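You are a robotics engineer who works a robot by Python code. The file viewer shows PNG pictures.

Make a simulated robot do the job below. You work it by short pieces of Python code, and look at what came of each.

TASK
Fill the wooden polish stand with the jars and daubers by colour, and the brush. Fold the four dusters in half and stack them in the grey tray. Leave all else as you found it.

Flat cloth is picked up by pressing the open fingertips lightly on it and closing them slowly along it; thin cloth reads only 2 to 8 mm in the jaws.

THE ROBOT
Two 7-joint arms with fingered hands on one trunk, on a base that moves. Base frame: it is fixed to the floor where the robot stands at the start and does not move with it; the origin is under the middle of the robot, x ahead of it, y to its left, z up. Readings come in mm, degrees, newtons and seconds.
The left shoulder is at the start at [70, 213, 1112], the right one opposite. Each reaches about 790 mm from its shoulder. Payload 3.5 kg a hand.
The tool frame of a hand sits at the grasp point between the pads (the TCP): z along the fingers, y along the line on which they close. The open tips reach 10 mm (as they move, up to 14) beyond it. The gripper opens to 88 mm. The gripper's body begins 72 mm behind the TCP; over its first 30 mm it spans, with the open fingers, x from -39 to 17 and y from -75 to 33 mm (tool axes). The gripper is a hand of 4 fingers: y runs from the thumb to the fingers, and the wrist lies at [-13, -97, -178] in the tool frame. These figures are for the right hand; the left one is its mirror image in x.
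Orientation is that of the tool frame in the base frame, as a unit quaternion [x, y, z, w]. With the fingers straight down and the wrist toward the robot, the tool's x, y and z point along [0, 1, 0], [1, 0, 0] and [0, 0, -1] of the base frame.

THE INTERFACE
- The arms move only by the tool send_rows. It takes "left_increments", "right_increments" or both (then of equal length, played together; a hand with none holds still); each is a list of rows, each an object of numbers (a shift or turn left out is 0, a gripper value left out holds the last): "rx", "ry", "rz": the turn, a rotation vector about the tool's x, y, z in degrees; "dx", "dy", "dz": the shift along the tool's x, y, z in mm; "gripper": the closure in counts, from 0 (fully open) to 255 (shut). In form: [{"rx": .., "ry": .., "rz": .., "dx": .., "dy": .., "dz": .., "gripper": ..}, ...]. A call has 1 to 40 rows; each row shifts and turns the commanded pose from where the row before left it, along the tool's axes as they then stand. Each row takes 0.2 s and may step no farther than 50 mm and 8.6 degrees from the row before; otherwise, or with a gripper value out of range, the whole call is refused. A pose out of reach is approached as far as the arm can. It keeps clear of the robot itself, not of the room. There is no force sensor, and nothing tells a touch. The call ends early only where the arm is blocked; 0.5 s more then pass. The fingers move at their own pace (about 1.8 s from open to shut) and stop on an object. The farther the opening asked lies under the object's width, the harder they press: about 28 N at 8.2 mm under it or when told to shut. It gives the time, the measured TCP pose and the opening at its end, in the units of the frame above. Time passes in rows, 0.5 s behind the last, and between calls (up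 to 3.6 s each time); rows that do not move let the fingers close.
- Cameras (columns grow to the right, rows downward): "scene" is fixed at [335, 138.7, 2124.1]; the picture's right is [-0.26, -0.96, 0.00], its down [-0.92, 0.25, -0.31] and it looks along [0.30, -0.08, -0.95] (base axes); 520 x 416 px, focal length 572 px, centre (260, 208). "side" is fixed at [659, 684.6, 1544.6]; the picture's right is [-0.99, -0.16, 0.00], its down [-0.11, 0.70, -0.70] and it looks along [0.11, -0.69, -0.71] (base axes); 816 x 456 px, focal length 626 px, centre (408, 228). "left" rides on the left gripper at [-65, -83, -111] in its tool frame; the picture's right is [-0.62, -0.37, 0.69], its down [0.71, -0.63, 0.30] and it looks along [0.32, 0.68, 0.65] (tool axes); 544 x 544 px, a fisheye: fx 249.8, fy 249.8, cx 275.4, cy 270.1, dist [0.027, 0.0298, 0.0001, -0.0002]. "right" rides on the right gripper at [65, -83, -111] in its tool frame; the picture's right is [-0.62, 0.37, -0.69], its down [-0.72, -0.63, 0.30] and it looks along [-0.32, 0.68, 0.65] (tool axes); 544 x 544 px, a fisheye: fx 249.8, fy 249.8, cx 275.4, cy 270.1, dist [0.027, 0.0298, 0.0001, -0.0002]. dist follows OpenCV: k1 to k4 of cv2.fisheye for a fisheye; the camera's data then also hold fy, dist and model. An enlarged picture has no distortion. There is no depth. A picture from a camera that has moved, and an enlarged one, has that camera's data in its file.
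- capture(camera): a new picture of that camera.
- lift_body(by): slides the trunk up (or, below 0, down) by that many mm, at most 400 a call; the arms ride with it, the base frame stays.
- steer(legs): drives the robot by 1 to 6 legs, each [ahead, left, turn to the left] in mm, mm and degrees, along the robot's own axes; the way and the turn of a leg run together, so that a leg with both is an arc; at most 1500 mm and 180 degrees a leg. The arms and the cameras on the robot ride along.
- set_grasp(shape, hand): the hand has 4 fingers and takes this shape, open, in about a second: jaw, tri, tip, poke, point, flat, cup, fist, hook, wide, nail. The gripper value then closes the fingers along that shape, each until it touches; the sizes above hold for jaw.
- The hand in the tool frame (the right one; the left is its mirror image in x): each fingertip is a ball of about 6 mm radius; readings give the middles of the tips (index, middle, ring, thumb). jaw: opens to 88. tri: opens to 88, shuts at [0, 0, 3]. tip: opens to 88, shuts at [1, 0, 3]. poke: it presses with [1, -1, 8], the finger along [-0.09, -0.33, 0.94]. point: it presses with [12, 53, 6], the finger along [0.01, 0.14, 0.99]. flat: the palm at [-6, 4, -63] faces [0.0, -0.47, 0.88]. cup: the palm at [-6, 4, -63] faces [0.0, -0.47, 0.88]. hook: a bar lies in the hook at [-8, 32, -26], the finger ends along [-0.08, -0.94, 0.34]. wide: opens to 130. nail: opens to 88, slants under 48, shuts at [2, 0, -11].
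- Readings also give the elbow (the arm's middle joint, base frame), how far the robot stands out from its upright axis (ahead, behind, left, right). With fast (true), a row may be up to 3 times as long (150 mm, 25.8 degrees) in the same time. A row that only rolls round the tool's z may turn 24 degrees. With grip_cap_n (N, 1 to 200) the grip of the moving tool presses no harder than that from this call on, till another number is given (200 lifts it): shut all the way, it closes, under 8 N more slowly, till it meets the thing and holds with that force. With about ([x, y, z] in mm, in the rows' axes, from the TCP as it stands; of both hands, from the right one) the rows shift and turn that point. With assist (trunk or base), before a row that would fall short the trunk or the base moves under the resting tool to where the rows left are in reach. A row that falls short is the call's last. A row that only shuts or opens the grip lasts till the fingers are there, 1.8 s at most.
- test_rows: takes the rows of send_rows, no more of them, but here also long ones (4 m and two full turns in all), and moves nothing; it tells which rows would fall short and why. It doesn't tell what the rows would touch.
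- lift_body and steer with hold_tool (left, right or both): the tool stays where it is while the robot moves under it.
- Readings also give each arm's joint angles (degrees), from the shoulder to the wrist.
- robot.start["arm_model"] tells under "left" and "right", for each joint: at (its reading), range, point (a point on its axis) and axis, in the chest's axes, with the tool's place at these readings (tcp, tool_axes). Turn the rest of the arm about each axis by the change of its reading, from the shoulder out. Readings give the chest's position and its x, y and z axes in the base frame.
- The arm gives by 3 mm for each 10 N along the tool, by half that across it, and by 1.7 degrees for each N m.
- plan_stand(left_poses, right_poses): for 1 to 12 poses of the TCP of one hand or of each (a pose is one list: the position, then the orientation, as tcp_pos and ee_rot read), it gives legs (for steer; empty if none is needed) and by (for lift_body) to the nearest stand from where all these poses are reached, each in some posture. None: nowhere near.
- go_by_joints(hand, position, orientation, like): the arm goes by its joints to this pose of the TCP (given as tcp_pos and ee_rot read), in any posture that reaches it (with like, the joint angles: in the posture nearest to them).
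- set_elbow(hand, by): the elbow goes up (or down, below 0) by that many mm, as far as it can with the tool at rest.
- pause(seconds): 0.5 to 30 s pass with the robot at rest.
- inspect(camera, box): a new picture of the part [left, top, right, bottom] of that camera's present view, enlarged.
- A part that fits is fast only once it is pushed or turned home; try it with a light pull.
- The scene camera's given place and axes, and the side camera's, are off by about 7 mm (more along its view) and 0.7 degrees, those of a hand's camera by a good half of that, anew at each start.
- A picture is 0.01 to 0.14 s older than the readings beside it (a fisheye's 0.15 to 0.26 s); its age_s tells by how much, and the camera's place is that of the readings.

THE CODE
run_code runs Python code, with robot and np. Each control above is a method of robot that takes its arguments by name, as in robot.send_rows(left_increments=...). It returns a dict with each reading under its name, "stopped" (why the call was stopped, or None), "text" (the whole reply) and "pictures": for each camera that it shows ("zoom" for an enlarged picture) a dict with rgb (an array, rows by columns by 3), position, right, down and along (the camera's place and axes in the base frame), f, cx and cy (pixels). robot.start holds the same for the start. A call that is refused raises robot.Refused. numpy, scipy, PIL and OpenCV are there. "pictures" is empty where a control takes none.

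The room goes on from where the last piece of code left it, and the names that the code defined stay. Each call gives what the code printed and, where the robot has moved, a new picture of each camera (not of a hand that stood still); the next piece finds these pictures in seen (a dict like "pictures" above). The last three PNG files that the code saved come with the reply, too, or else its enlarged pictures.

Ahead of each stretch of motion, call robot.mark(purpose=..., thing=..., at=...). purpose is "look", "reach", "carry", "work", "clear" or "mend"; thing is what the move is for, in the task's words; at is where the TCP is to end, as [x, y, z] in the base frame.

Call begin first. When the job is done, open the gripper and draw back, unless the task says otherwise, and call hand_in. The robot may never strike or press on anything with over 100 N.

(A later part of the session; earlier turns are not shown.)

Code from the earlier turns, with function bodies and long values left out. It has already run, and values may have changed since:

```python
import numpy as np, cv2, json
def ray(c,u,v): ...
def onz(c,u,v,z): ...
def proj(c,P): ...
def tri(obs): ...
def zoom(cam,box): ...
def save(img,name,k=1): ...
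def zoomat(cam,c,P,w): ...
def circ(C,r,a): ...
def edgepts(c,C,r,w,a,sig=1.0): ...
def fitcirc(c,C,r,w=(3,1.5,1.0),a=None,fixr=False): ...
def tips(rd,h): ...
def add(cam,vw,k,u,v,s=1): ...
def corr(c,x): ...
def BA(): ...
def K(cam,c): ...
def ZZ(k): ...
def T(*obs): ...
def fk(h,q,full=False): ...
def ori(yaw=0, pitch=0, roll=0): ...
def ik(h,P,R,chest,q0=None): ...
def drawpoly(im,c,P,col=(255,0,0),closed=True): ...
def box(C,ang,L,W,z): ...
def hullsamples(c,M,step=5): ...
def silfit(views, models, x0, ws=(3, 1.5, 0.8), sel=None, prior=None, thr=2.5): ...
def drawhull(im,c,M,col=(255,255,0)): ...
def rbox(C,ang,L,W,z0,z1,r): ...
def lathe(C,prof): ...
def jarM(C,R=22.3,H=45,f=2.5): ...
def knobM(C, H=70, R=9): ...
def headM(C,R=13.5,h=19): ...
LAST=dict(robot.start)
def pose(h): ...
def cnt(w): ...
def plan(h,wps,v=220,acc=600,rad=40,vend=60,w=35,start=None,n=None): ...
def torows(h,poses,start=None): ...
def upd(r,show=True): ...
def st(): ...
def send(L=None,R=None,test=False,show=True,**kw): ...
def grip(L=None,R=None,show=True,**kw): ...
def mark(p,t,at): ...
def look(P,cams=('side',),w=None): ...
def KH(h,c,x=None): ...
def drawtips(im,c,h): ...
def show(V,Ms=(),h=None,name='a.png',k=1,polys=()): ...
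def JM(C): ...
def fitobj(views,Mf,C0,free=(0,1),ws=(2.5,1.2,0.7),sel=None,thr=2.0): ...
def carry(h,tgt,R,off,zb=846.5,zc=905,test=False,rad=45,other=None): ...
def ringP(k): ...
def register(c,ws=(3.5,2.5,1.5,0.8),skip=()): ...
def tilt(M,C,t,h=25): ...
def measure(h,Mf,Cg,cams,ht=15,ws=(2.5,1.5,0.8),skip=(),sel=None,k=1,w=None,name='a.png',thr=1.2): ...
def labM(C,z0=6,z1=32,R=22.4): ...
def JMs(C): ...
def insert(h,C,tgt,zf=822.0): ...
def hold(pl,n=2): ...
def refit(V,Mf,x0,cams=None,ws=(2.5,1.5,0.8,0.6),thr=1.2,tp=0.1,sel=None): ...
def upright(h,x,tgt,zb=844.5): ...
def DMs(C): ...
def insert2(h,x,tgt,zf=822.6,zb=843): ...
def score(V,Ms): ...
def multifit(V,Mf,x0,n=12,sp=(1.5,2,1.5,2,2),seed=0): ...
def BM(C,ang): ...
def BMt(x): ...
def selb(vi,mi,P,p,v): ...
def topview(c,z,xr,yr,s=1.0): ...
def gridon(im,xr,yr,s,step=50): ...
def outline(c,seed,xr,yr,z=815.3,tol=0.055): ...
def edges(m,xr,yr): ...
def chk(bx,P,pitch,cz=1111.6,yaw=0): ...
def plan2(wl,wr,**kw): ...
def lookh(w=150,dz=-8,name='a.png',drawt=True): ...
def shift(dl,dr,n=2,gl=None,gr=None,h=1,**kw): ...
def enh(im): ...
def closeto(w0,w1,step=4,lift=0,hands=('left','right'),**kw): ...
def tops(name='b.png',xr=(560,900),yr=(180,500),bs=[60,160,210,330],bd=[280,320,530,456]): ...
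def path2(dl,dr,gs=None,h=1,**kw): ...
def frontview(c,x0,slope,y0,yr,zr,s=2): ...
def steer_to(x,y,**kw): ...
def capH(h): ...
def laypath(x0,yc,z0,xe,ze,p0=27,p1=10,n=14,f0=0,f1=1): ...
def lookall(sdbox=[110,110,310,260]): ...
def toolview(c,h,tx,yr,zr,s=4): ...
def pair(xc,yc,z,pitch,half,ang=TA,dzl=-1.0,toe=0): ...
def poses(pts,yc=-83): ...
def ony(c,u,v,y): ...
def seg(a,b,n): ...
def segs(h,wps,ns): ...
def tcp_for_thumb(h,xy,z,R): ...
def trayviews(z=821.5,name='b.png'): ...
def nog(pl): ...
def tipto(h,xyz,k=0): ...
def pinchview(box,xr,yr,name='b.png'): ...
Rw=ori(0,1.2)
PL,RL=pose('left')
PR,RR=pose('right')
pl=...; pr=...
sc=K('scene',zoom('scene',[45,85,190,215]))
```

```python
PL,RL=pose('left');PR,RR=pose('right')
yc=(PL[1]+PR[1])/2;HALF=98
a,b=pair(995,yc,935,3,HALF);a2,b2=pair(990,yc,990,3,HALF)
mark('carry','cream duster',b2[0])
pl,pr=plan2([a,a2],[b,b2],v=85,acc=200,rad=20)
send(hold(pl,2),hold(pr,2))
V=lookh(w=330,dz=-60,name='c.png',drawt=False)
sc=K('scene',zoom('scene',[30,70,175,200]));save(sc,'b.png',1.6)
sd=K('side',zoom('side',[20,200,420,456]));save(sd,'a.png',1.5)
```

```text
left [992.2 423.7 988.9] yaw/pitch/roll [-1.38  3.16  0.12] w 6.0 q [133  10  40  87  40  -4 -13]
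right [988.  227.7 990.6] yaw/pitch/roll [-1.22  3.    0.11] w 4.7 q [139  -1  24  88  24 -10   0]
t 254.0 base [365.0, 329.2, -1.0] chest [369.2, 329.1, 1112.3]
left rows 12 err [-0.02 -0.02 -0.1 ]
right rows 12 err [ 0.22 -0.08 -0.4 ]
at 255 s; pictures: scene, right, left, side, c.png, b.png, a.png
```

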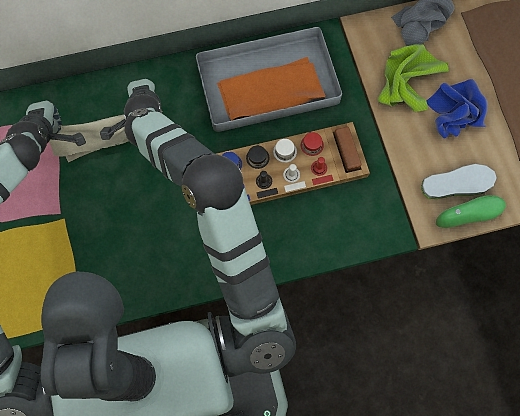

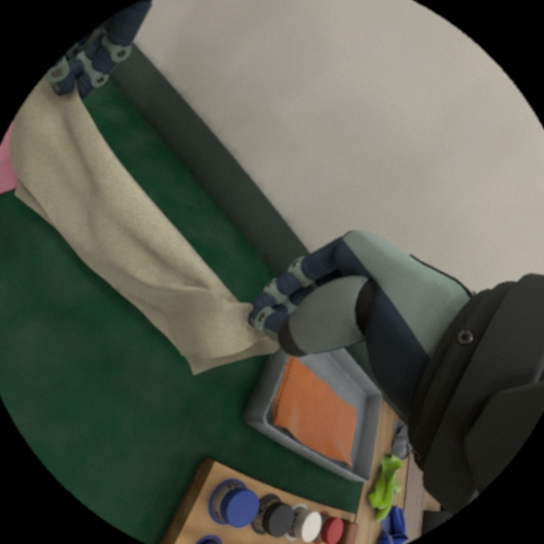

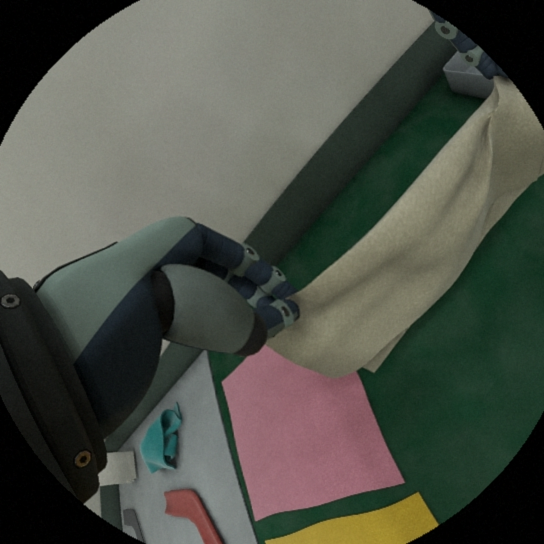

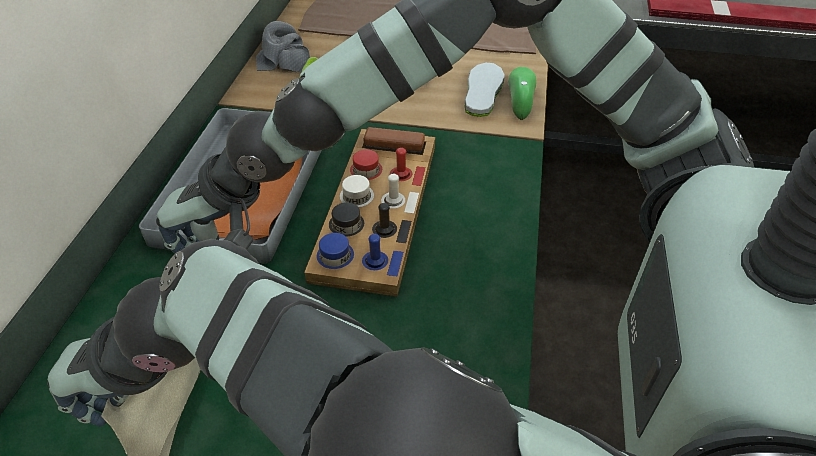

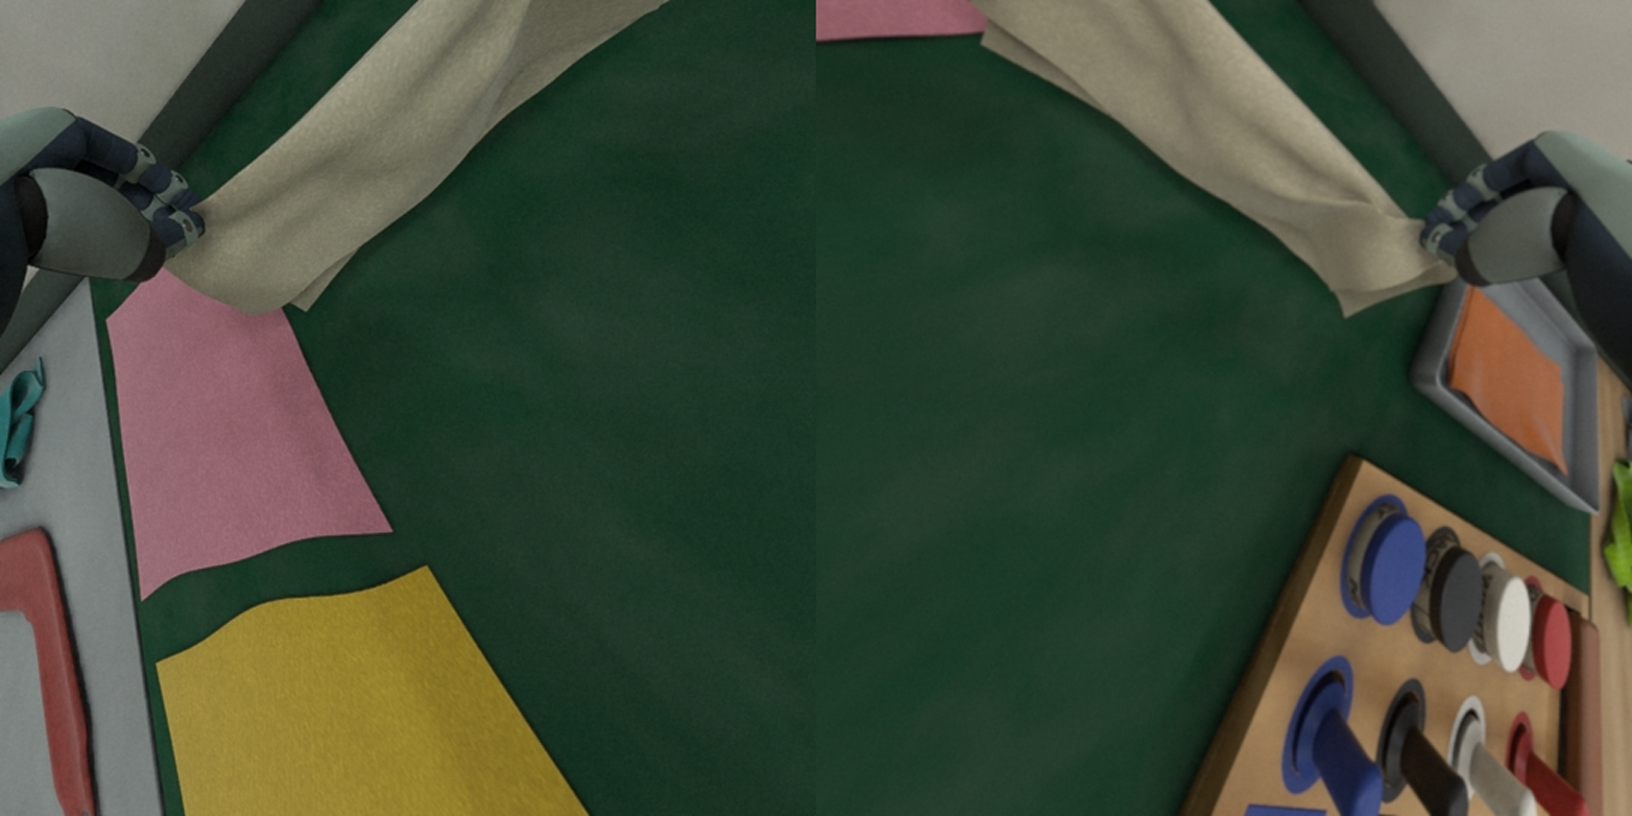

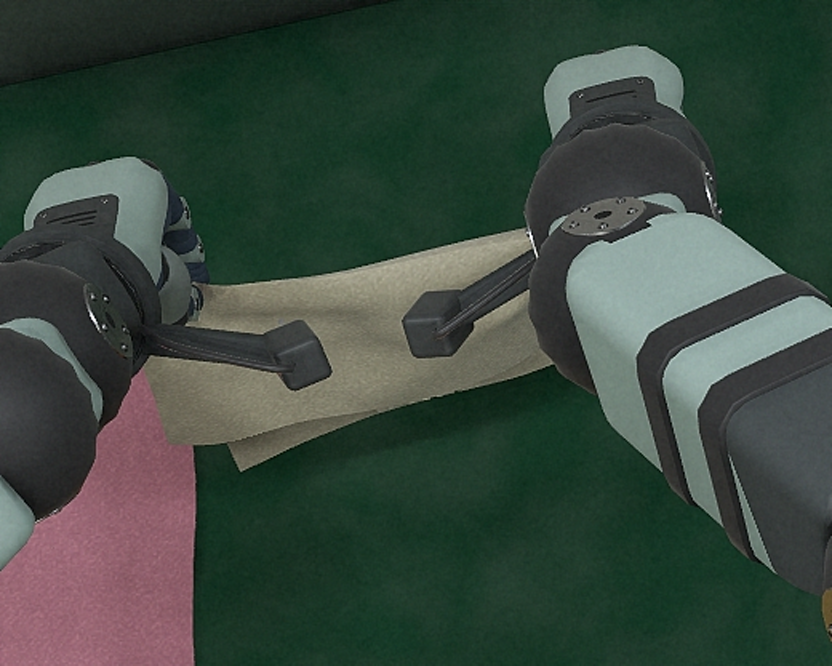

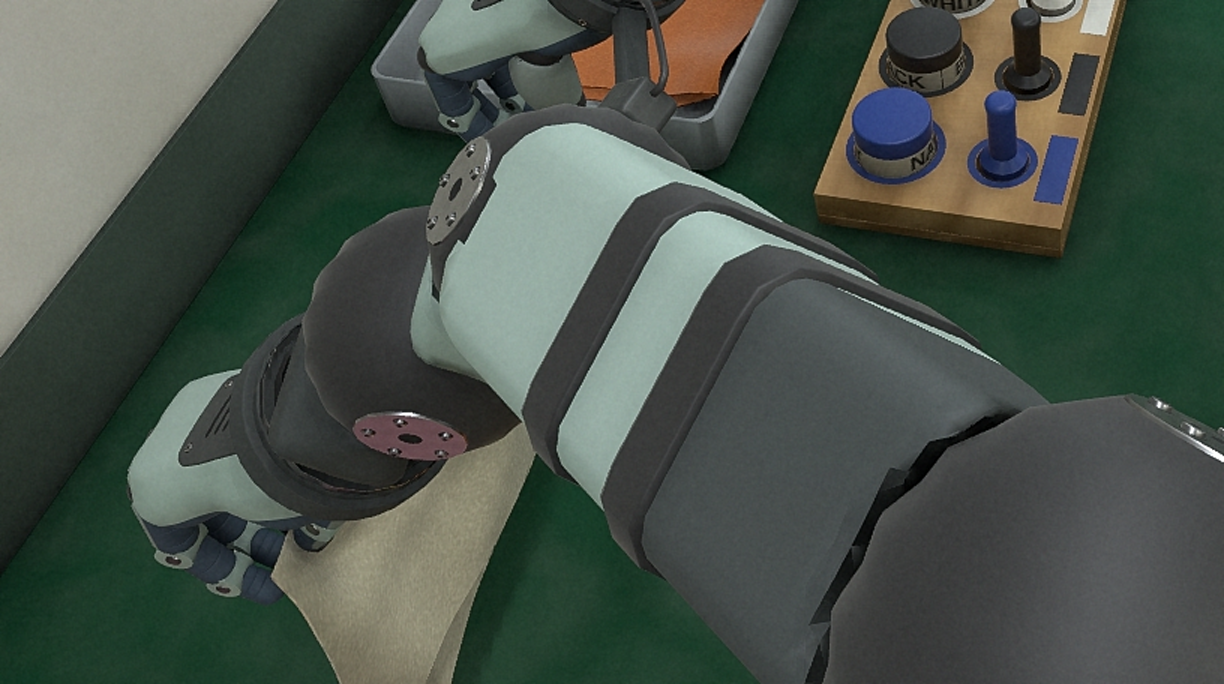

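```python
cl,cr=capH('left'),capH('right')
zl=KH('left',zoom('left',[250,280,410,410]));zr=KH('right',zoom('right',[140,270,300,400]))
save(np.hstack([zl['rgb'],zr['rgb']]),'c.png',1.5)
zl2=KH('left',zoom('left',[420,50,544,260]));zr2=KH('right',zoom('right',[0,60,130,270]))
save(np.hstack([zl2['rgb'],zr2['rgb']]),'a.png',1.5)
print(tri([(sc,241/1.6,470/1.6),(cl,373,372),(cr,15,192)]))
```

```text
(array([973.47, 443.72, 854.61]), [0.5, 2.1, 1.7])
at 255 s; pictures: c.png, a.png
```

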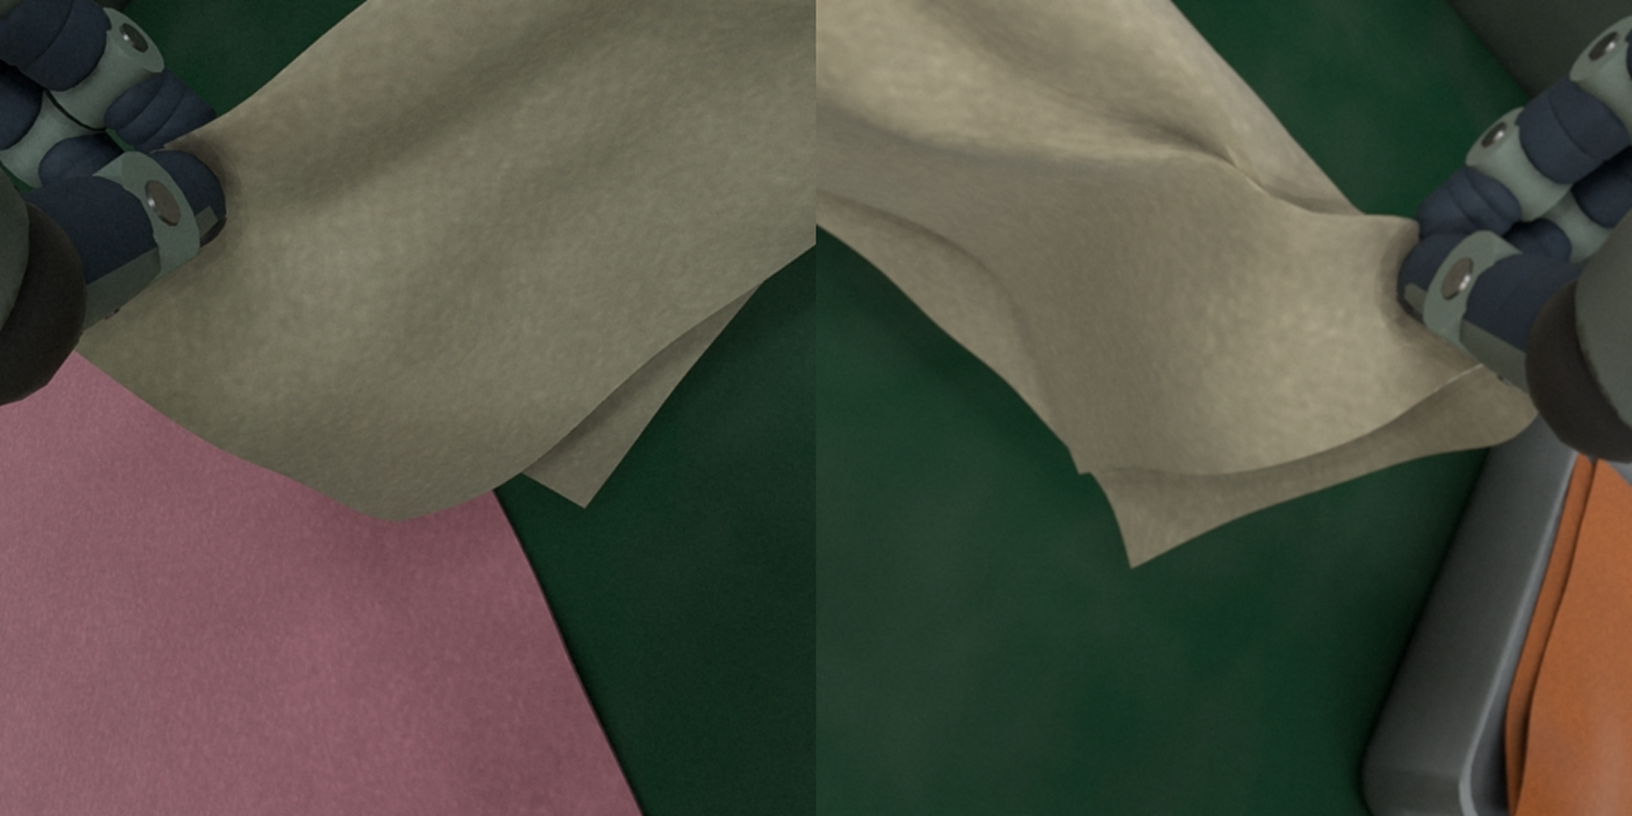

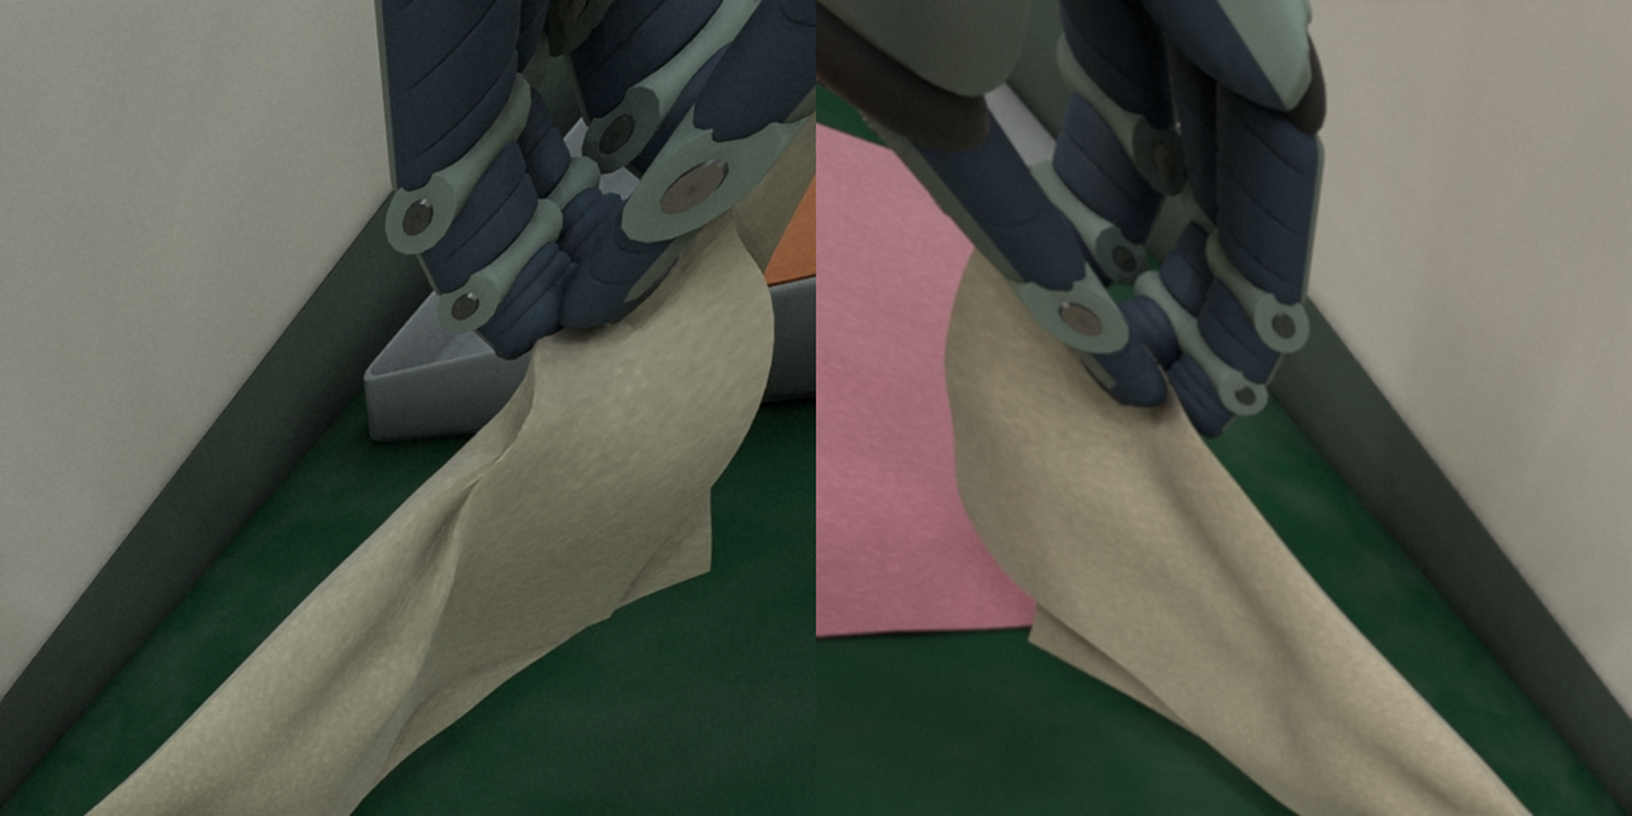

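```python
print('R far',tri([(zr,(1132-816)/1.5,567/1.5),(zl2,710/1.5,572/1.5)]))
print('R near',tri([(zr,(1082-816)/1.5,472/1.5),(zl2,610/1.5,617/1.5)]))
print('L far',tri([(zl,586/1.5,507/1.5),(zr2,(1030-816)/1.5,641/1.5)]))
print('L near',tri([(zl,390/1.5,520/1.5),(sc,168/1.6,443/1.6)]))
print('L near2',tri([(zl,390/1.5,520/1.5),(zr2,(962-816)/1.5,495/1.5)]))
sd=K('side',zoom('side',[60,360,260,456]));save(sd,'a.png',1.5)
sc=K('scene',zoom('scene',[40,110,135,175]));save(sc,'b.png',2)
```

```text
R far (array([968.13, 192.13, 865.78]), [1.9, 1.9])
R near (array([973.98, 216.02, 874.01]), [1.9, 1.9])
L far (array([972.89, 444.07, 850.48]), [1.8, 1.8])
L near (array([980.07, 466.3 , 886.78]), [0.1, 0.1])
L near2 (array([976.11, 456.5 , 905.98]), [3.0, 3.0])
at 255 s; pictures: a.png, b.png
```

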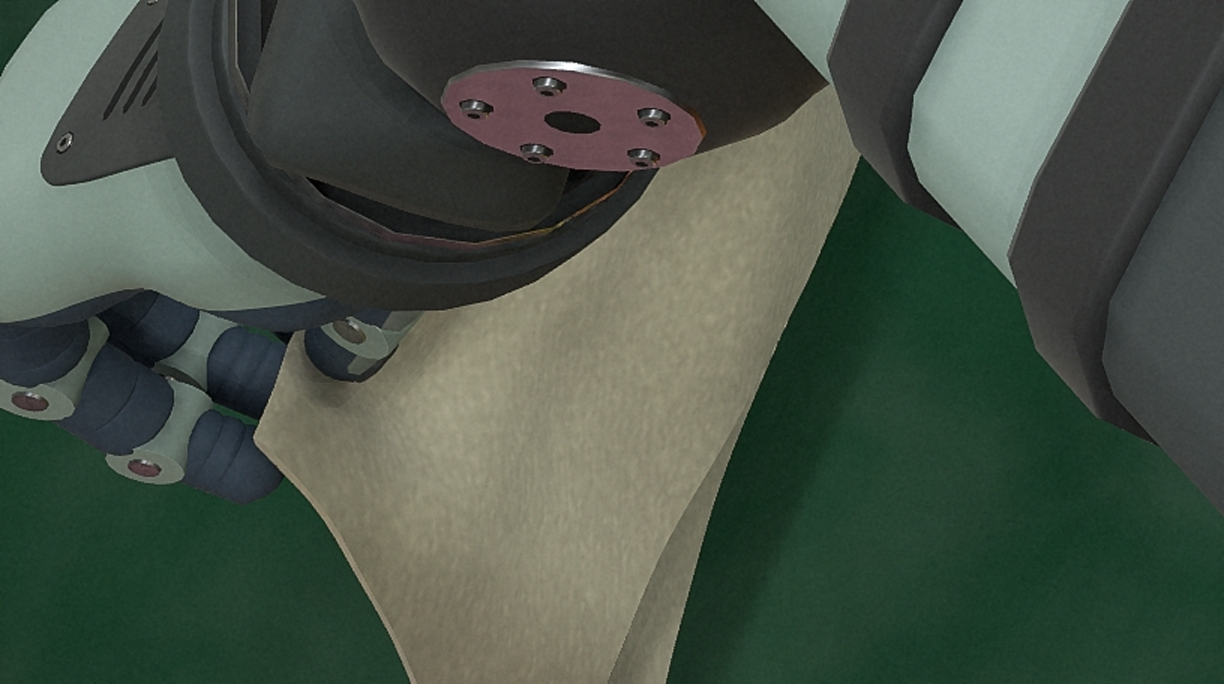

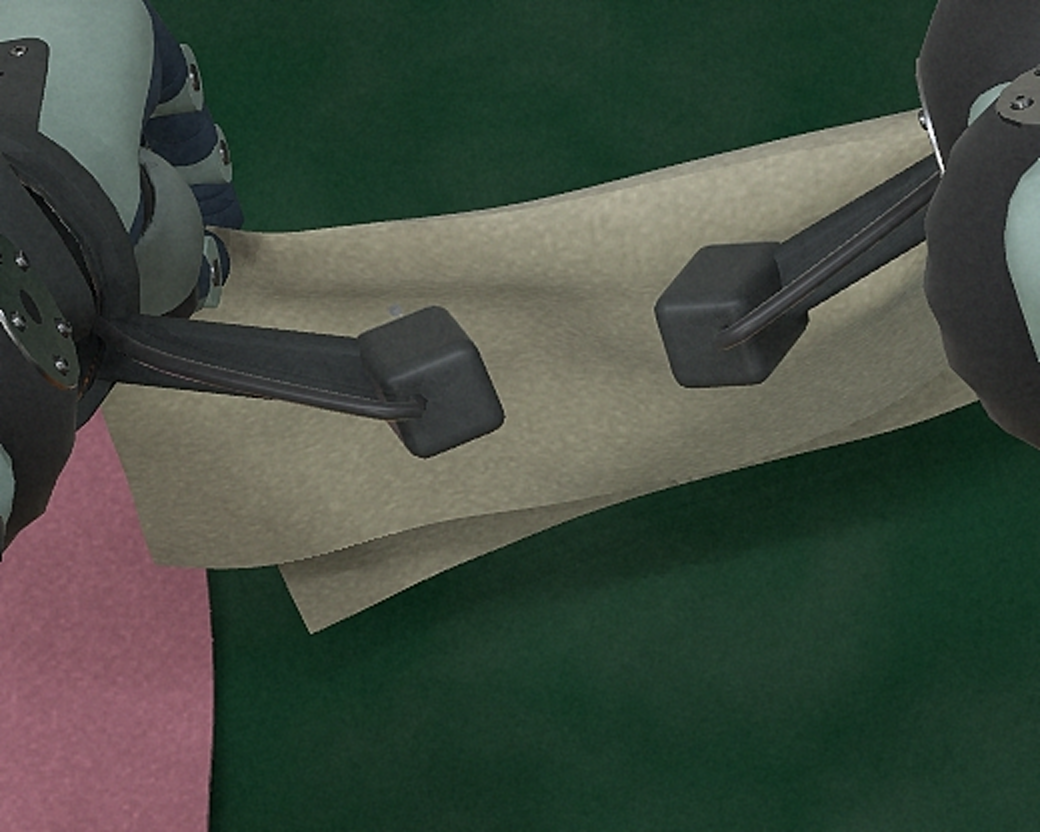

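```python
L=[];R=[]
for x,y,z,p,d in [(1008,305,962,20,5),(985,302,945,21,5),(955,302,933,20,5),(930,302,912,17,4)]:
    a,b=pair(x,y,z,p,HALF,dzl=d);L.append(a);R.append(b)
pl,pr=plan2(L,R,v=80,acc=250,rad=15,w=25)
mark('mend','cream duster',R[-1][0])
send(hold(pl,1),hold(pr,1))
V=lookh(w=330,dz=-50,name='c.png',drawt=False)
sc=K('scene',zoom('scene',[55,110,200,235]));save(sc,'b.png',1.6)
sd=K('side',zoom('side',[100,260,400,456]));save(sd,'a.png',1.5)
```

```text
left [931.7 399.6 915.5] yaw/pitch/roll [-1.37 17.08  0.37] w 6.0 q [128   8  40 112  44  32   7]
right [927.2 204.1 908.3] yaw/pitch/roll [-1.29 17.25 -0.13] w 3.9 q [136  -1  22 115  27  32  12]
t 258.0 base [365.0, 329.2, -1.0] chest [368.6, 328.8, 1113.3]
left rows 13 err [-0.52 -0.37 -0.5 ]
right rows 13 err [-0.58  0.07  0.3 ]
at 258 s; pictures: scene, right, left, side, c.png, b.png, a.png
```

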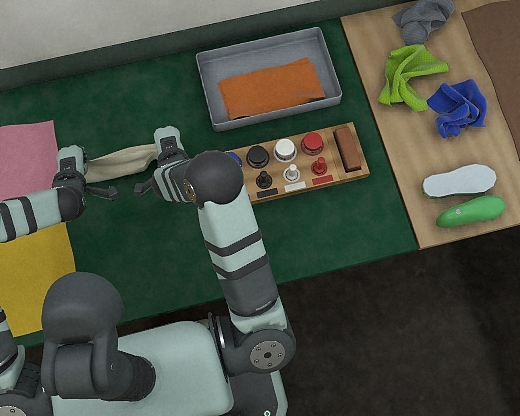

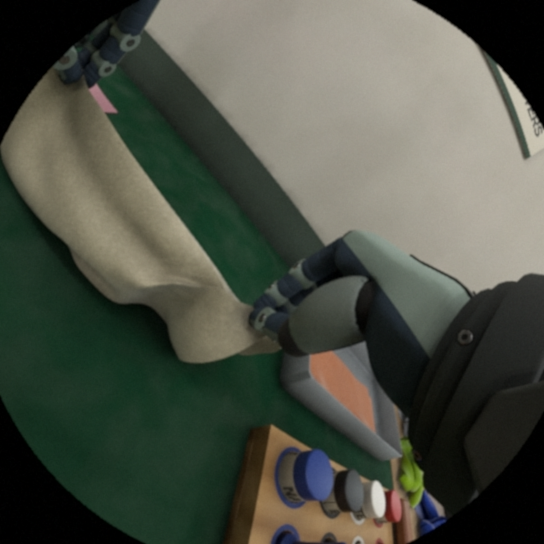

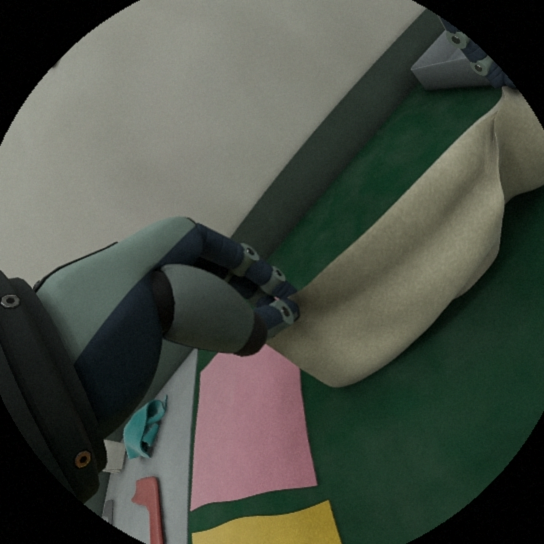

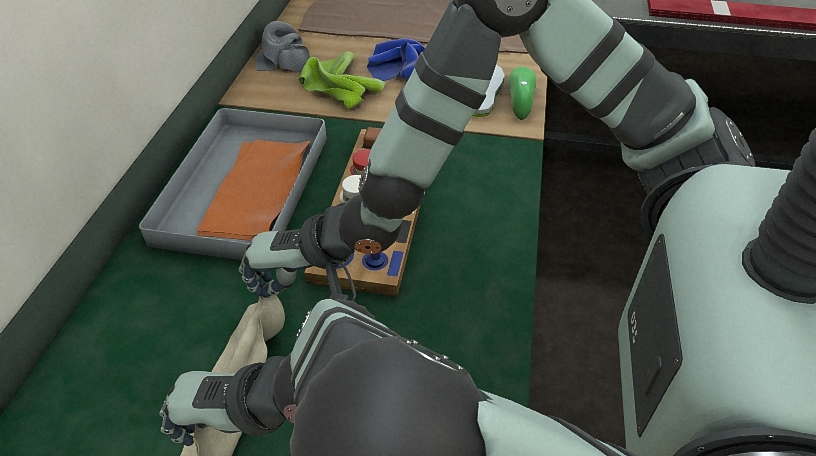

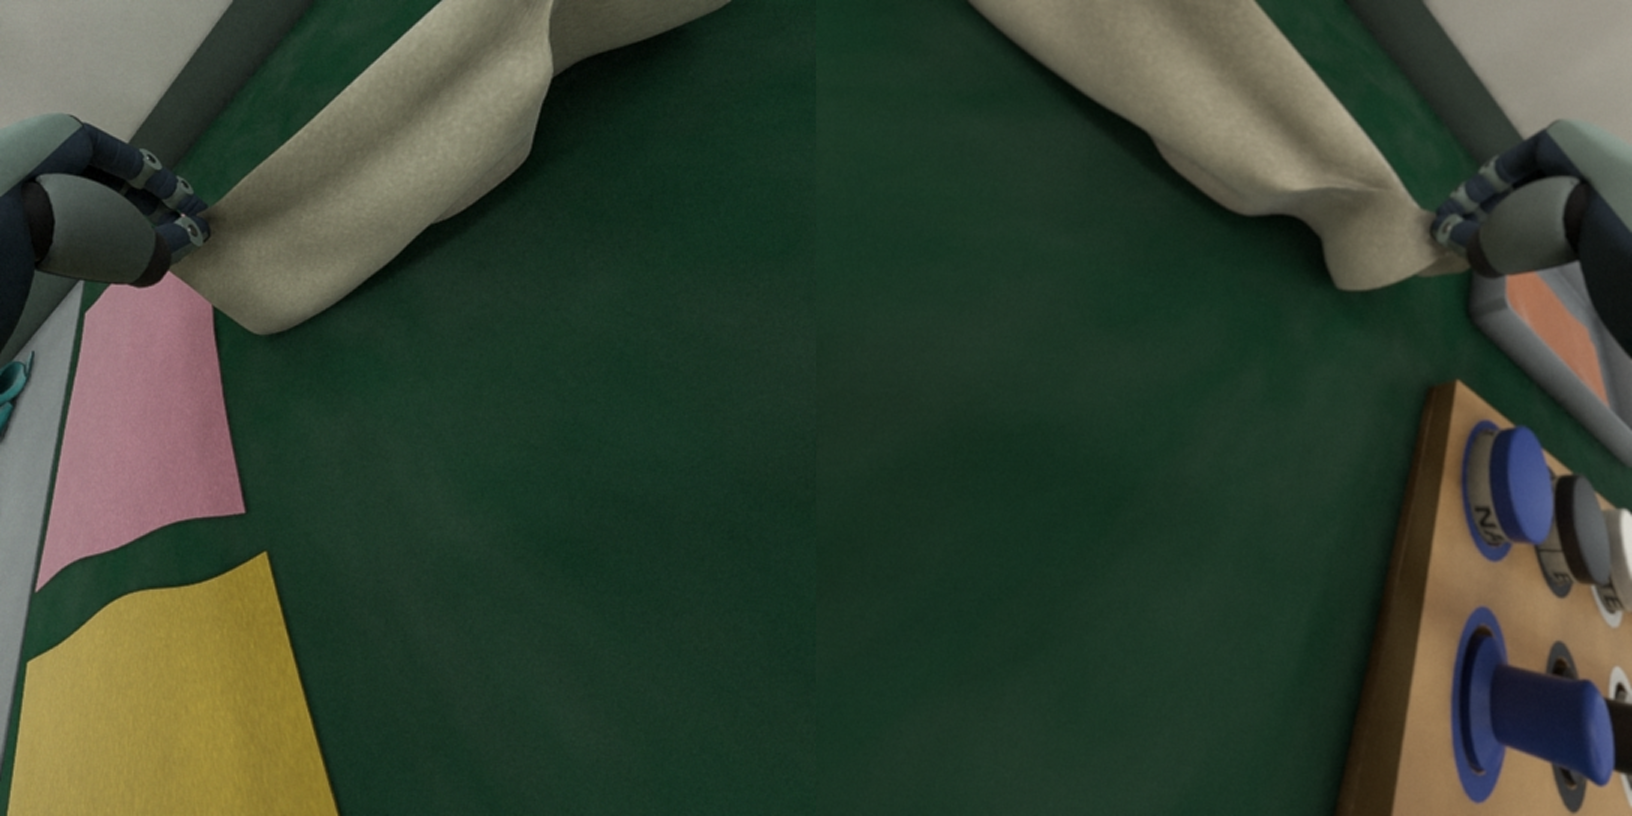

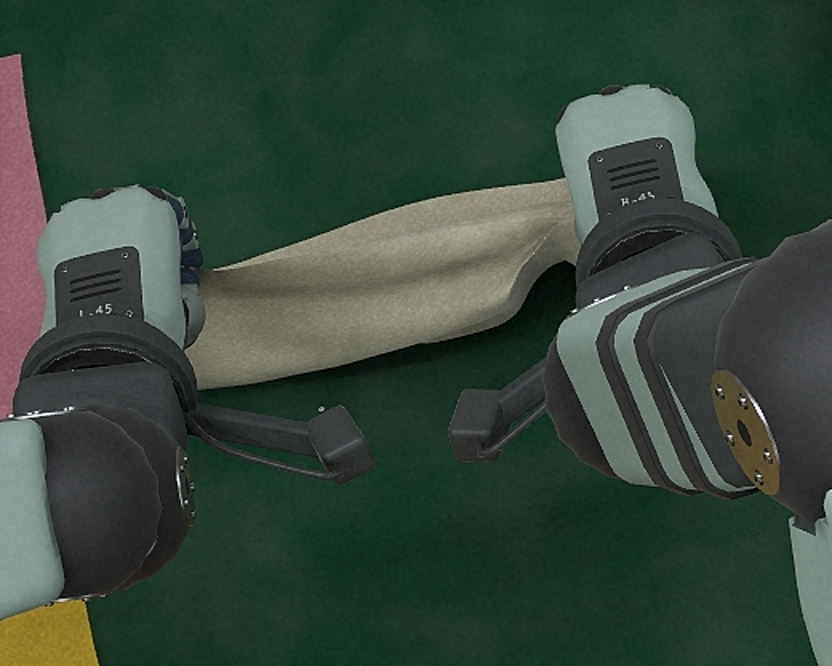

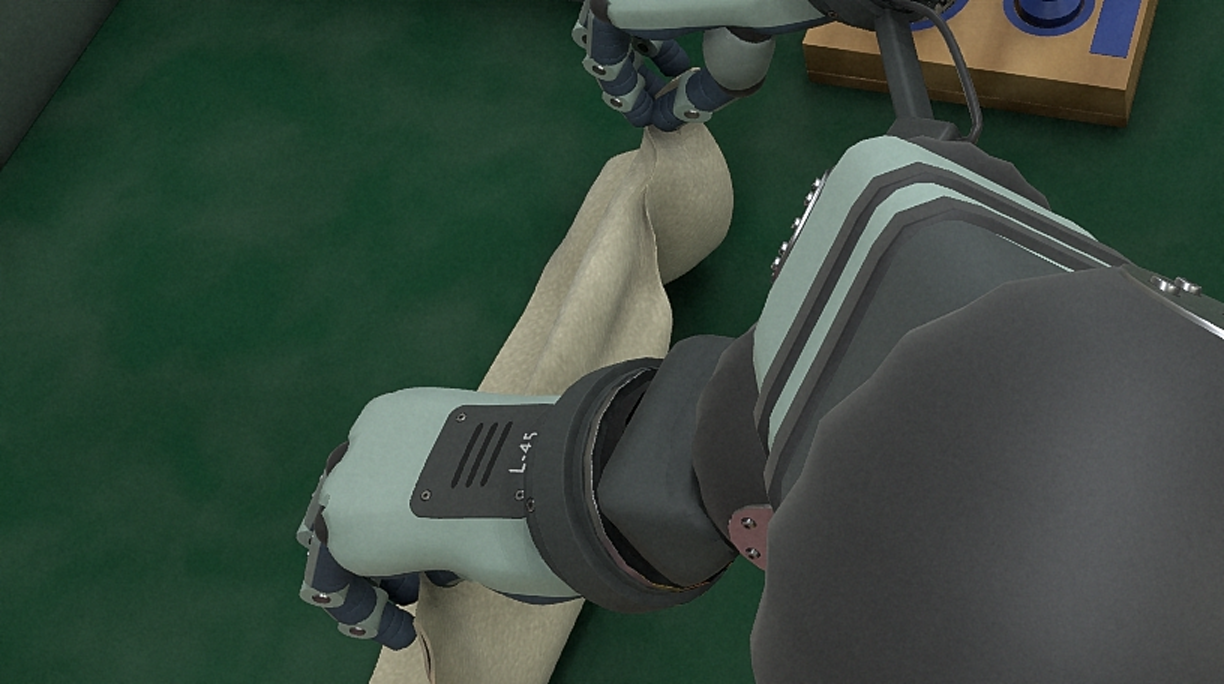

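```python
L=[];R=[]
for x,y,z,p,d in [(905,302,930,14,5),(875,302,932,12,5),(850,302,915,10,4)]:
    a,b=pair(x,y,z,p,HALF,dzl=d);L.append(a);R.append(b)
pl,pr=plan2(L,R,v=80,acc=250,rad=15,w=25)
mark('mend','cream duster',R[-1][0])
send(hold(pl,1),hold(pr,1))
V=lookh(w=330,dz=-50,name='c.png',drawt=False)
sc=K('scene',zoom('scene',[60,130,205,255]));save(sc,'b.png',1.6)
sd=K('side',zoom('side',[140,260,440,456]));save(sd,'a.png',1.5)
```

```text
left [852.1 399.2 918.8] yaw/pitch/roll [-1.22  9.98  0.03] w 6.0 q [135   7  44 126  51  27  20]
right [847.8 203.9 910.8] yaw/pitch/roll [-1.41  9.49  0.36] w 3.9 q [144   0  26 130  29  28  19]
t 260.4 base [365.0, 329.2, -1.0] chest [368.2, 328.6, 1113.3]
left rows 9 err [-0.12 -0.77 -0.2 ]
right rows 9 err [ 0.02 -0.13 -0.2 ]
at 260 s; pictures: scene, right, left, side, c.png, b.png, a.png
```

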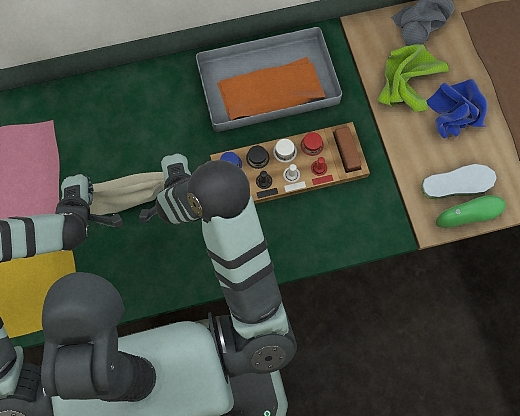

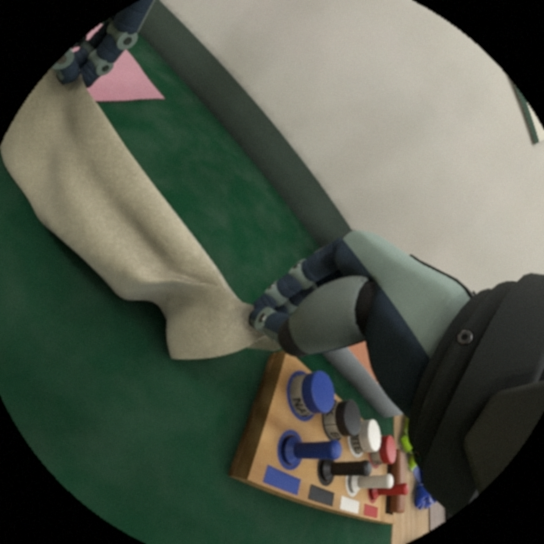

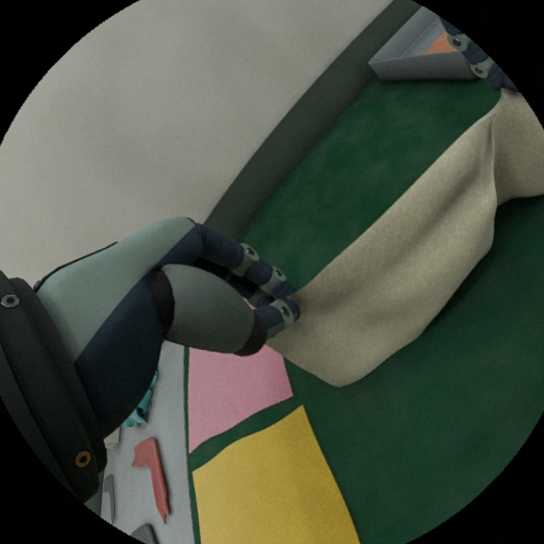

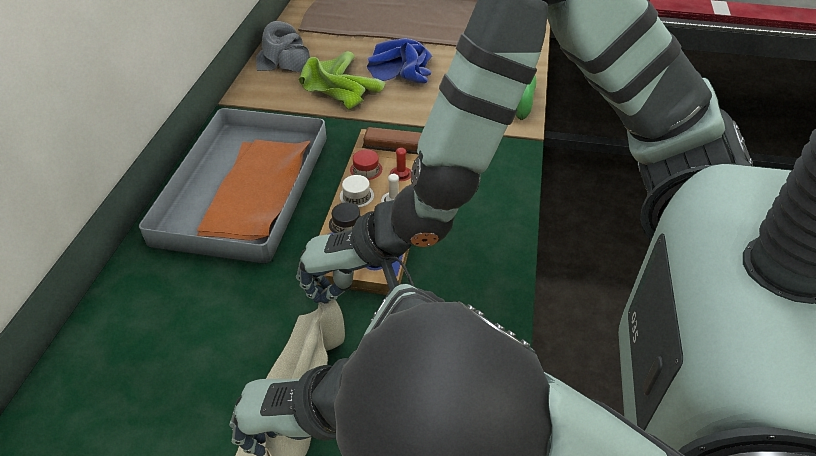

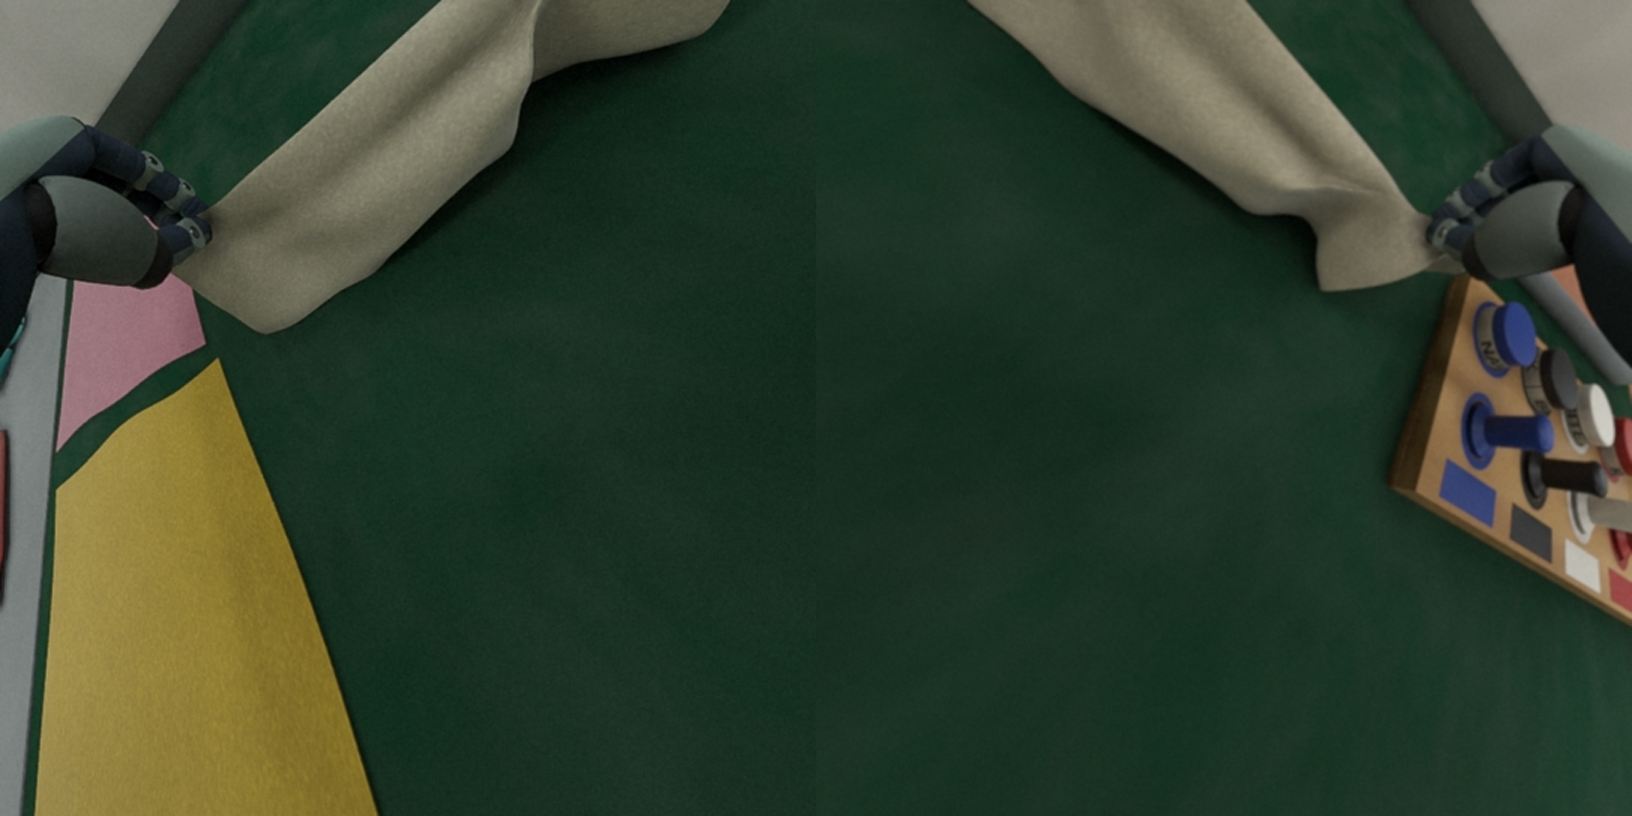

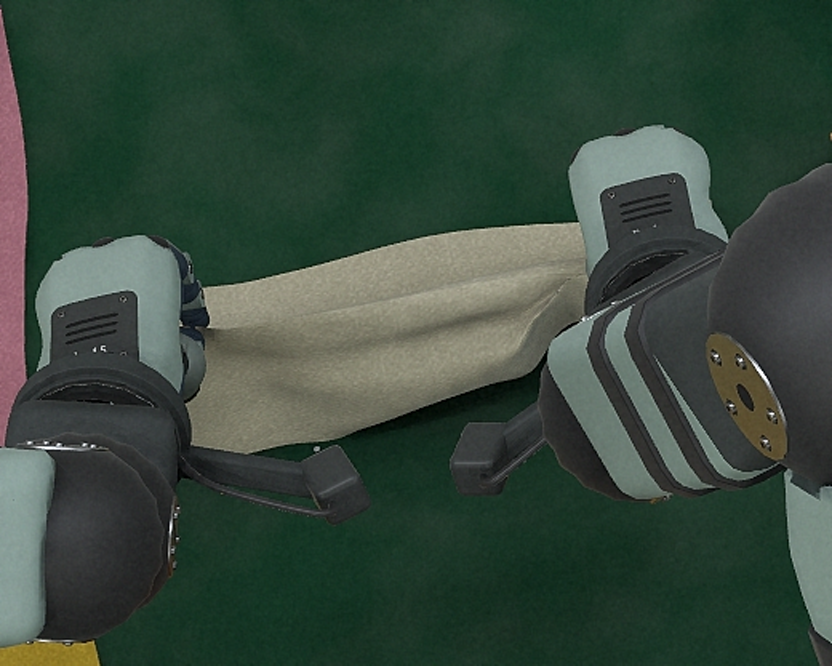

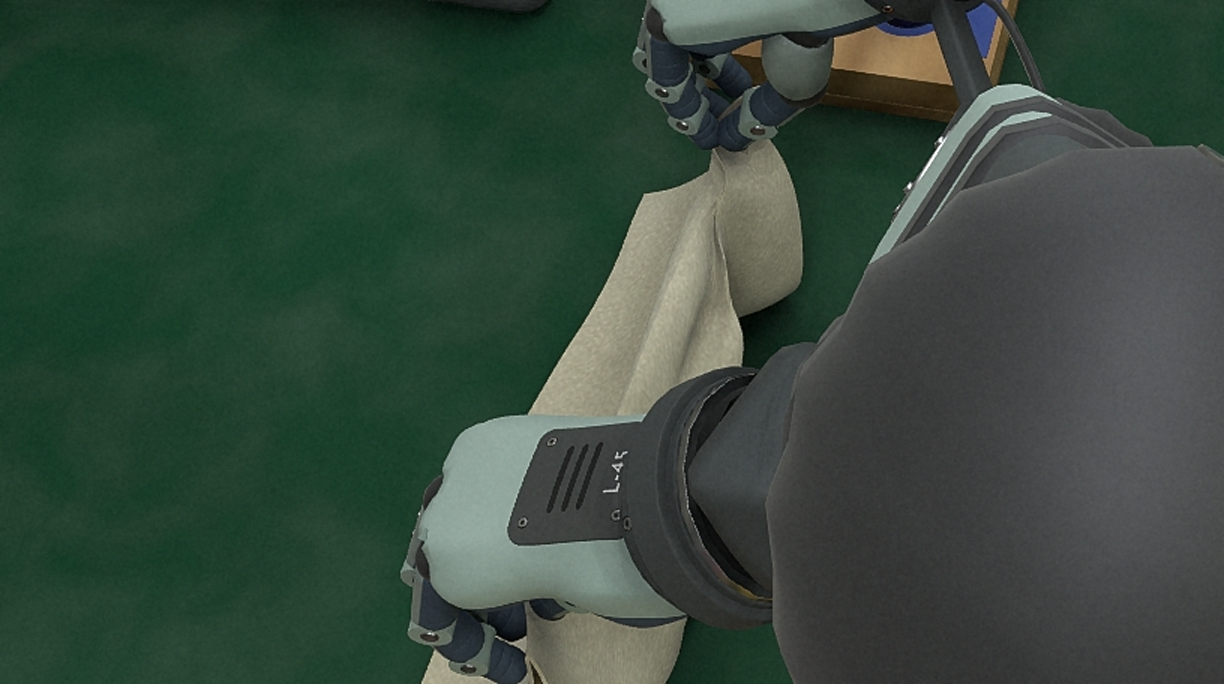

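```python
L=[];R=[]
for x,y,z,p,d in [(822,302,880,6,2),(792,302,843,2,-1)]:
    a,b=pair(x,y,z,p,HALF,dzl=d);L.append(a);R.append(b)
pl,pr=plan2(L,R,v=80,acc=250,rad=15,w=25)
send(pl,pr,test=True)
mark('mend','cream duster',R[-1][0])
send(pl,pr)
L=[];R=[]
for (x,y,z,p,d),w in zip([(788,302,846,2,-1),(790,302,868,2,-1),(850,302,890,1.5,-1)],[24,45,62]):
    a,b=pair(x,y,z,p,HALF+3,dzl=d);L.append((a[0],a[1],w));R.append((b[0],b[1],w))
mark('clear','cream duster',R[-1][0])
send(hold(segs('left',L,[3,2,3]),1),hold(segs('right',R,[3,2,3]),1))
sc,cl,cr=pinchview([60,140,205,265],(720,1000),(140,480))
V=lookh(w=330,dz=-70,name='c.png',drawt=False)
sd=K('side',zoom('side',[180,260,480,456]));save(sd,'a.png',1.5)
```

```text
every row is in reach
left fingertips at the last pose, as now bent (base frame): [[805.0, 395.0, 839.0], [803.0, 409.0, 840.0], [799.0, 423.0, 841.0], [795.0, 399.0, 842.0]]
right fingertips at the last pose, as now bent (base frame): [[797.0, 206.0, 843.0], [796.0, 195.0, 842.0], [793.0, 181.0, 845.0], [788.0, 204.0, 844.0]]
left [794.3 400.  842. ] yaw/pitch/roll [-1.13  2.03 -0.06] w 6.0 q [125   3  43 130  52  32  28]
right [790.1 204.3 844.7] yaw/pitch/roll [-1.29  2.11 -0.46] w 3.9 q [135  -4  26 134  32  34  26]
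t 262.5 base [365.0, 329.2, -1.0] chest [368.2, 328.8, 1112.8]
left rows 8 err [0.08 0.03 0.  ]
right rows 8 err [0.32 0.27 0.7 ]
left [853.1 403.8 889.6] yaw/pitch/roll [-1.13  1.7  -0.06] w 58.8 q [131  10  43 120  46  20  12]
right [847.5 200.6 891. ] yaw/pitch/roll [-1.3   1.7   0.26] w 57.7 q [141   3  25 125  27  20  12]
t 264.7 base [365.0, 329.2, -1.0] chest [368.2, 328.6, 1112.8]
left rows 9 err [0.81 0.83 0.6 ]
right rows 9 err [-0.21 -0.43  0.  ]
at 265 s; pictures: scene, right, left, side, b.png, c.png, a.png
```

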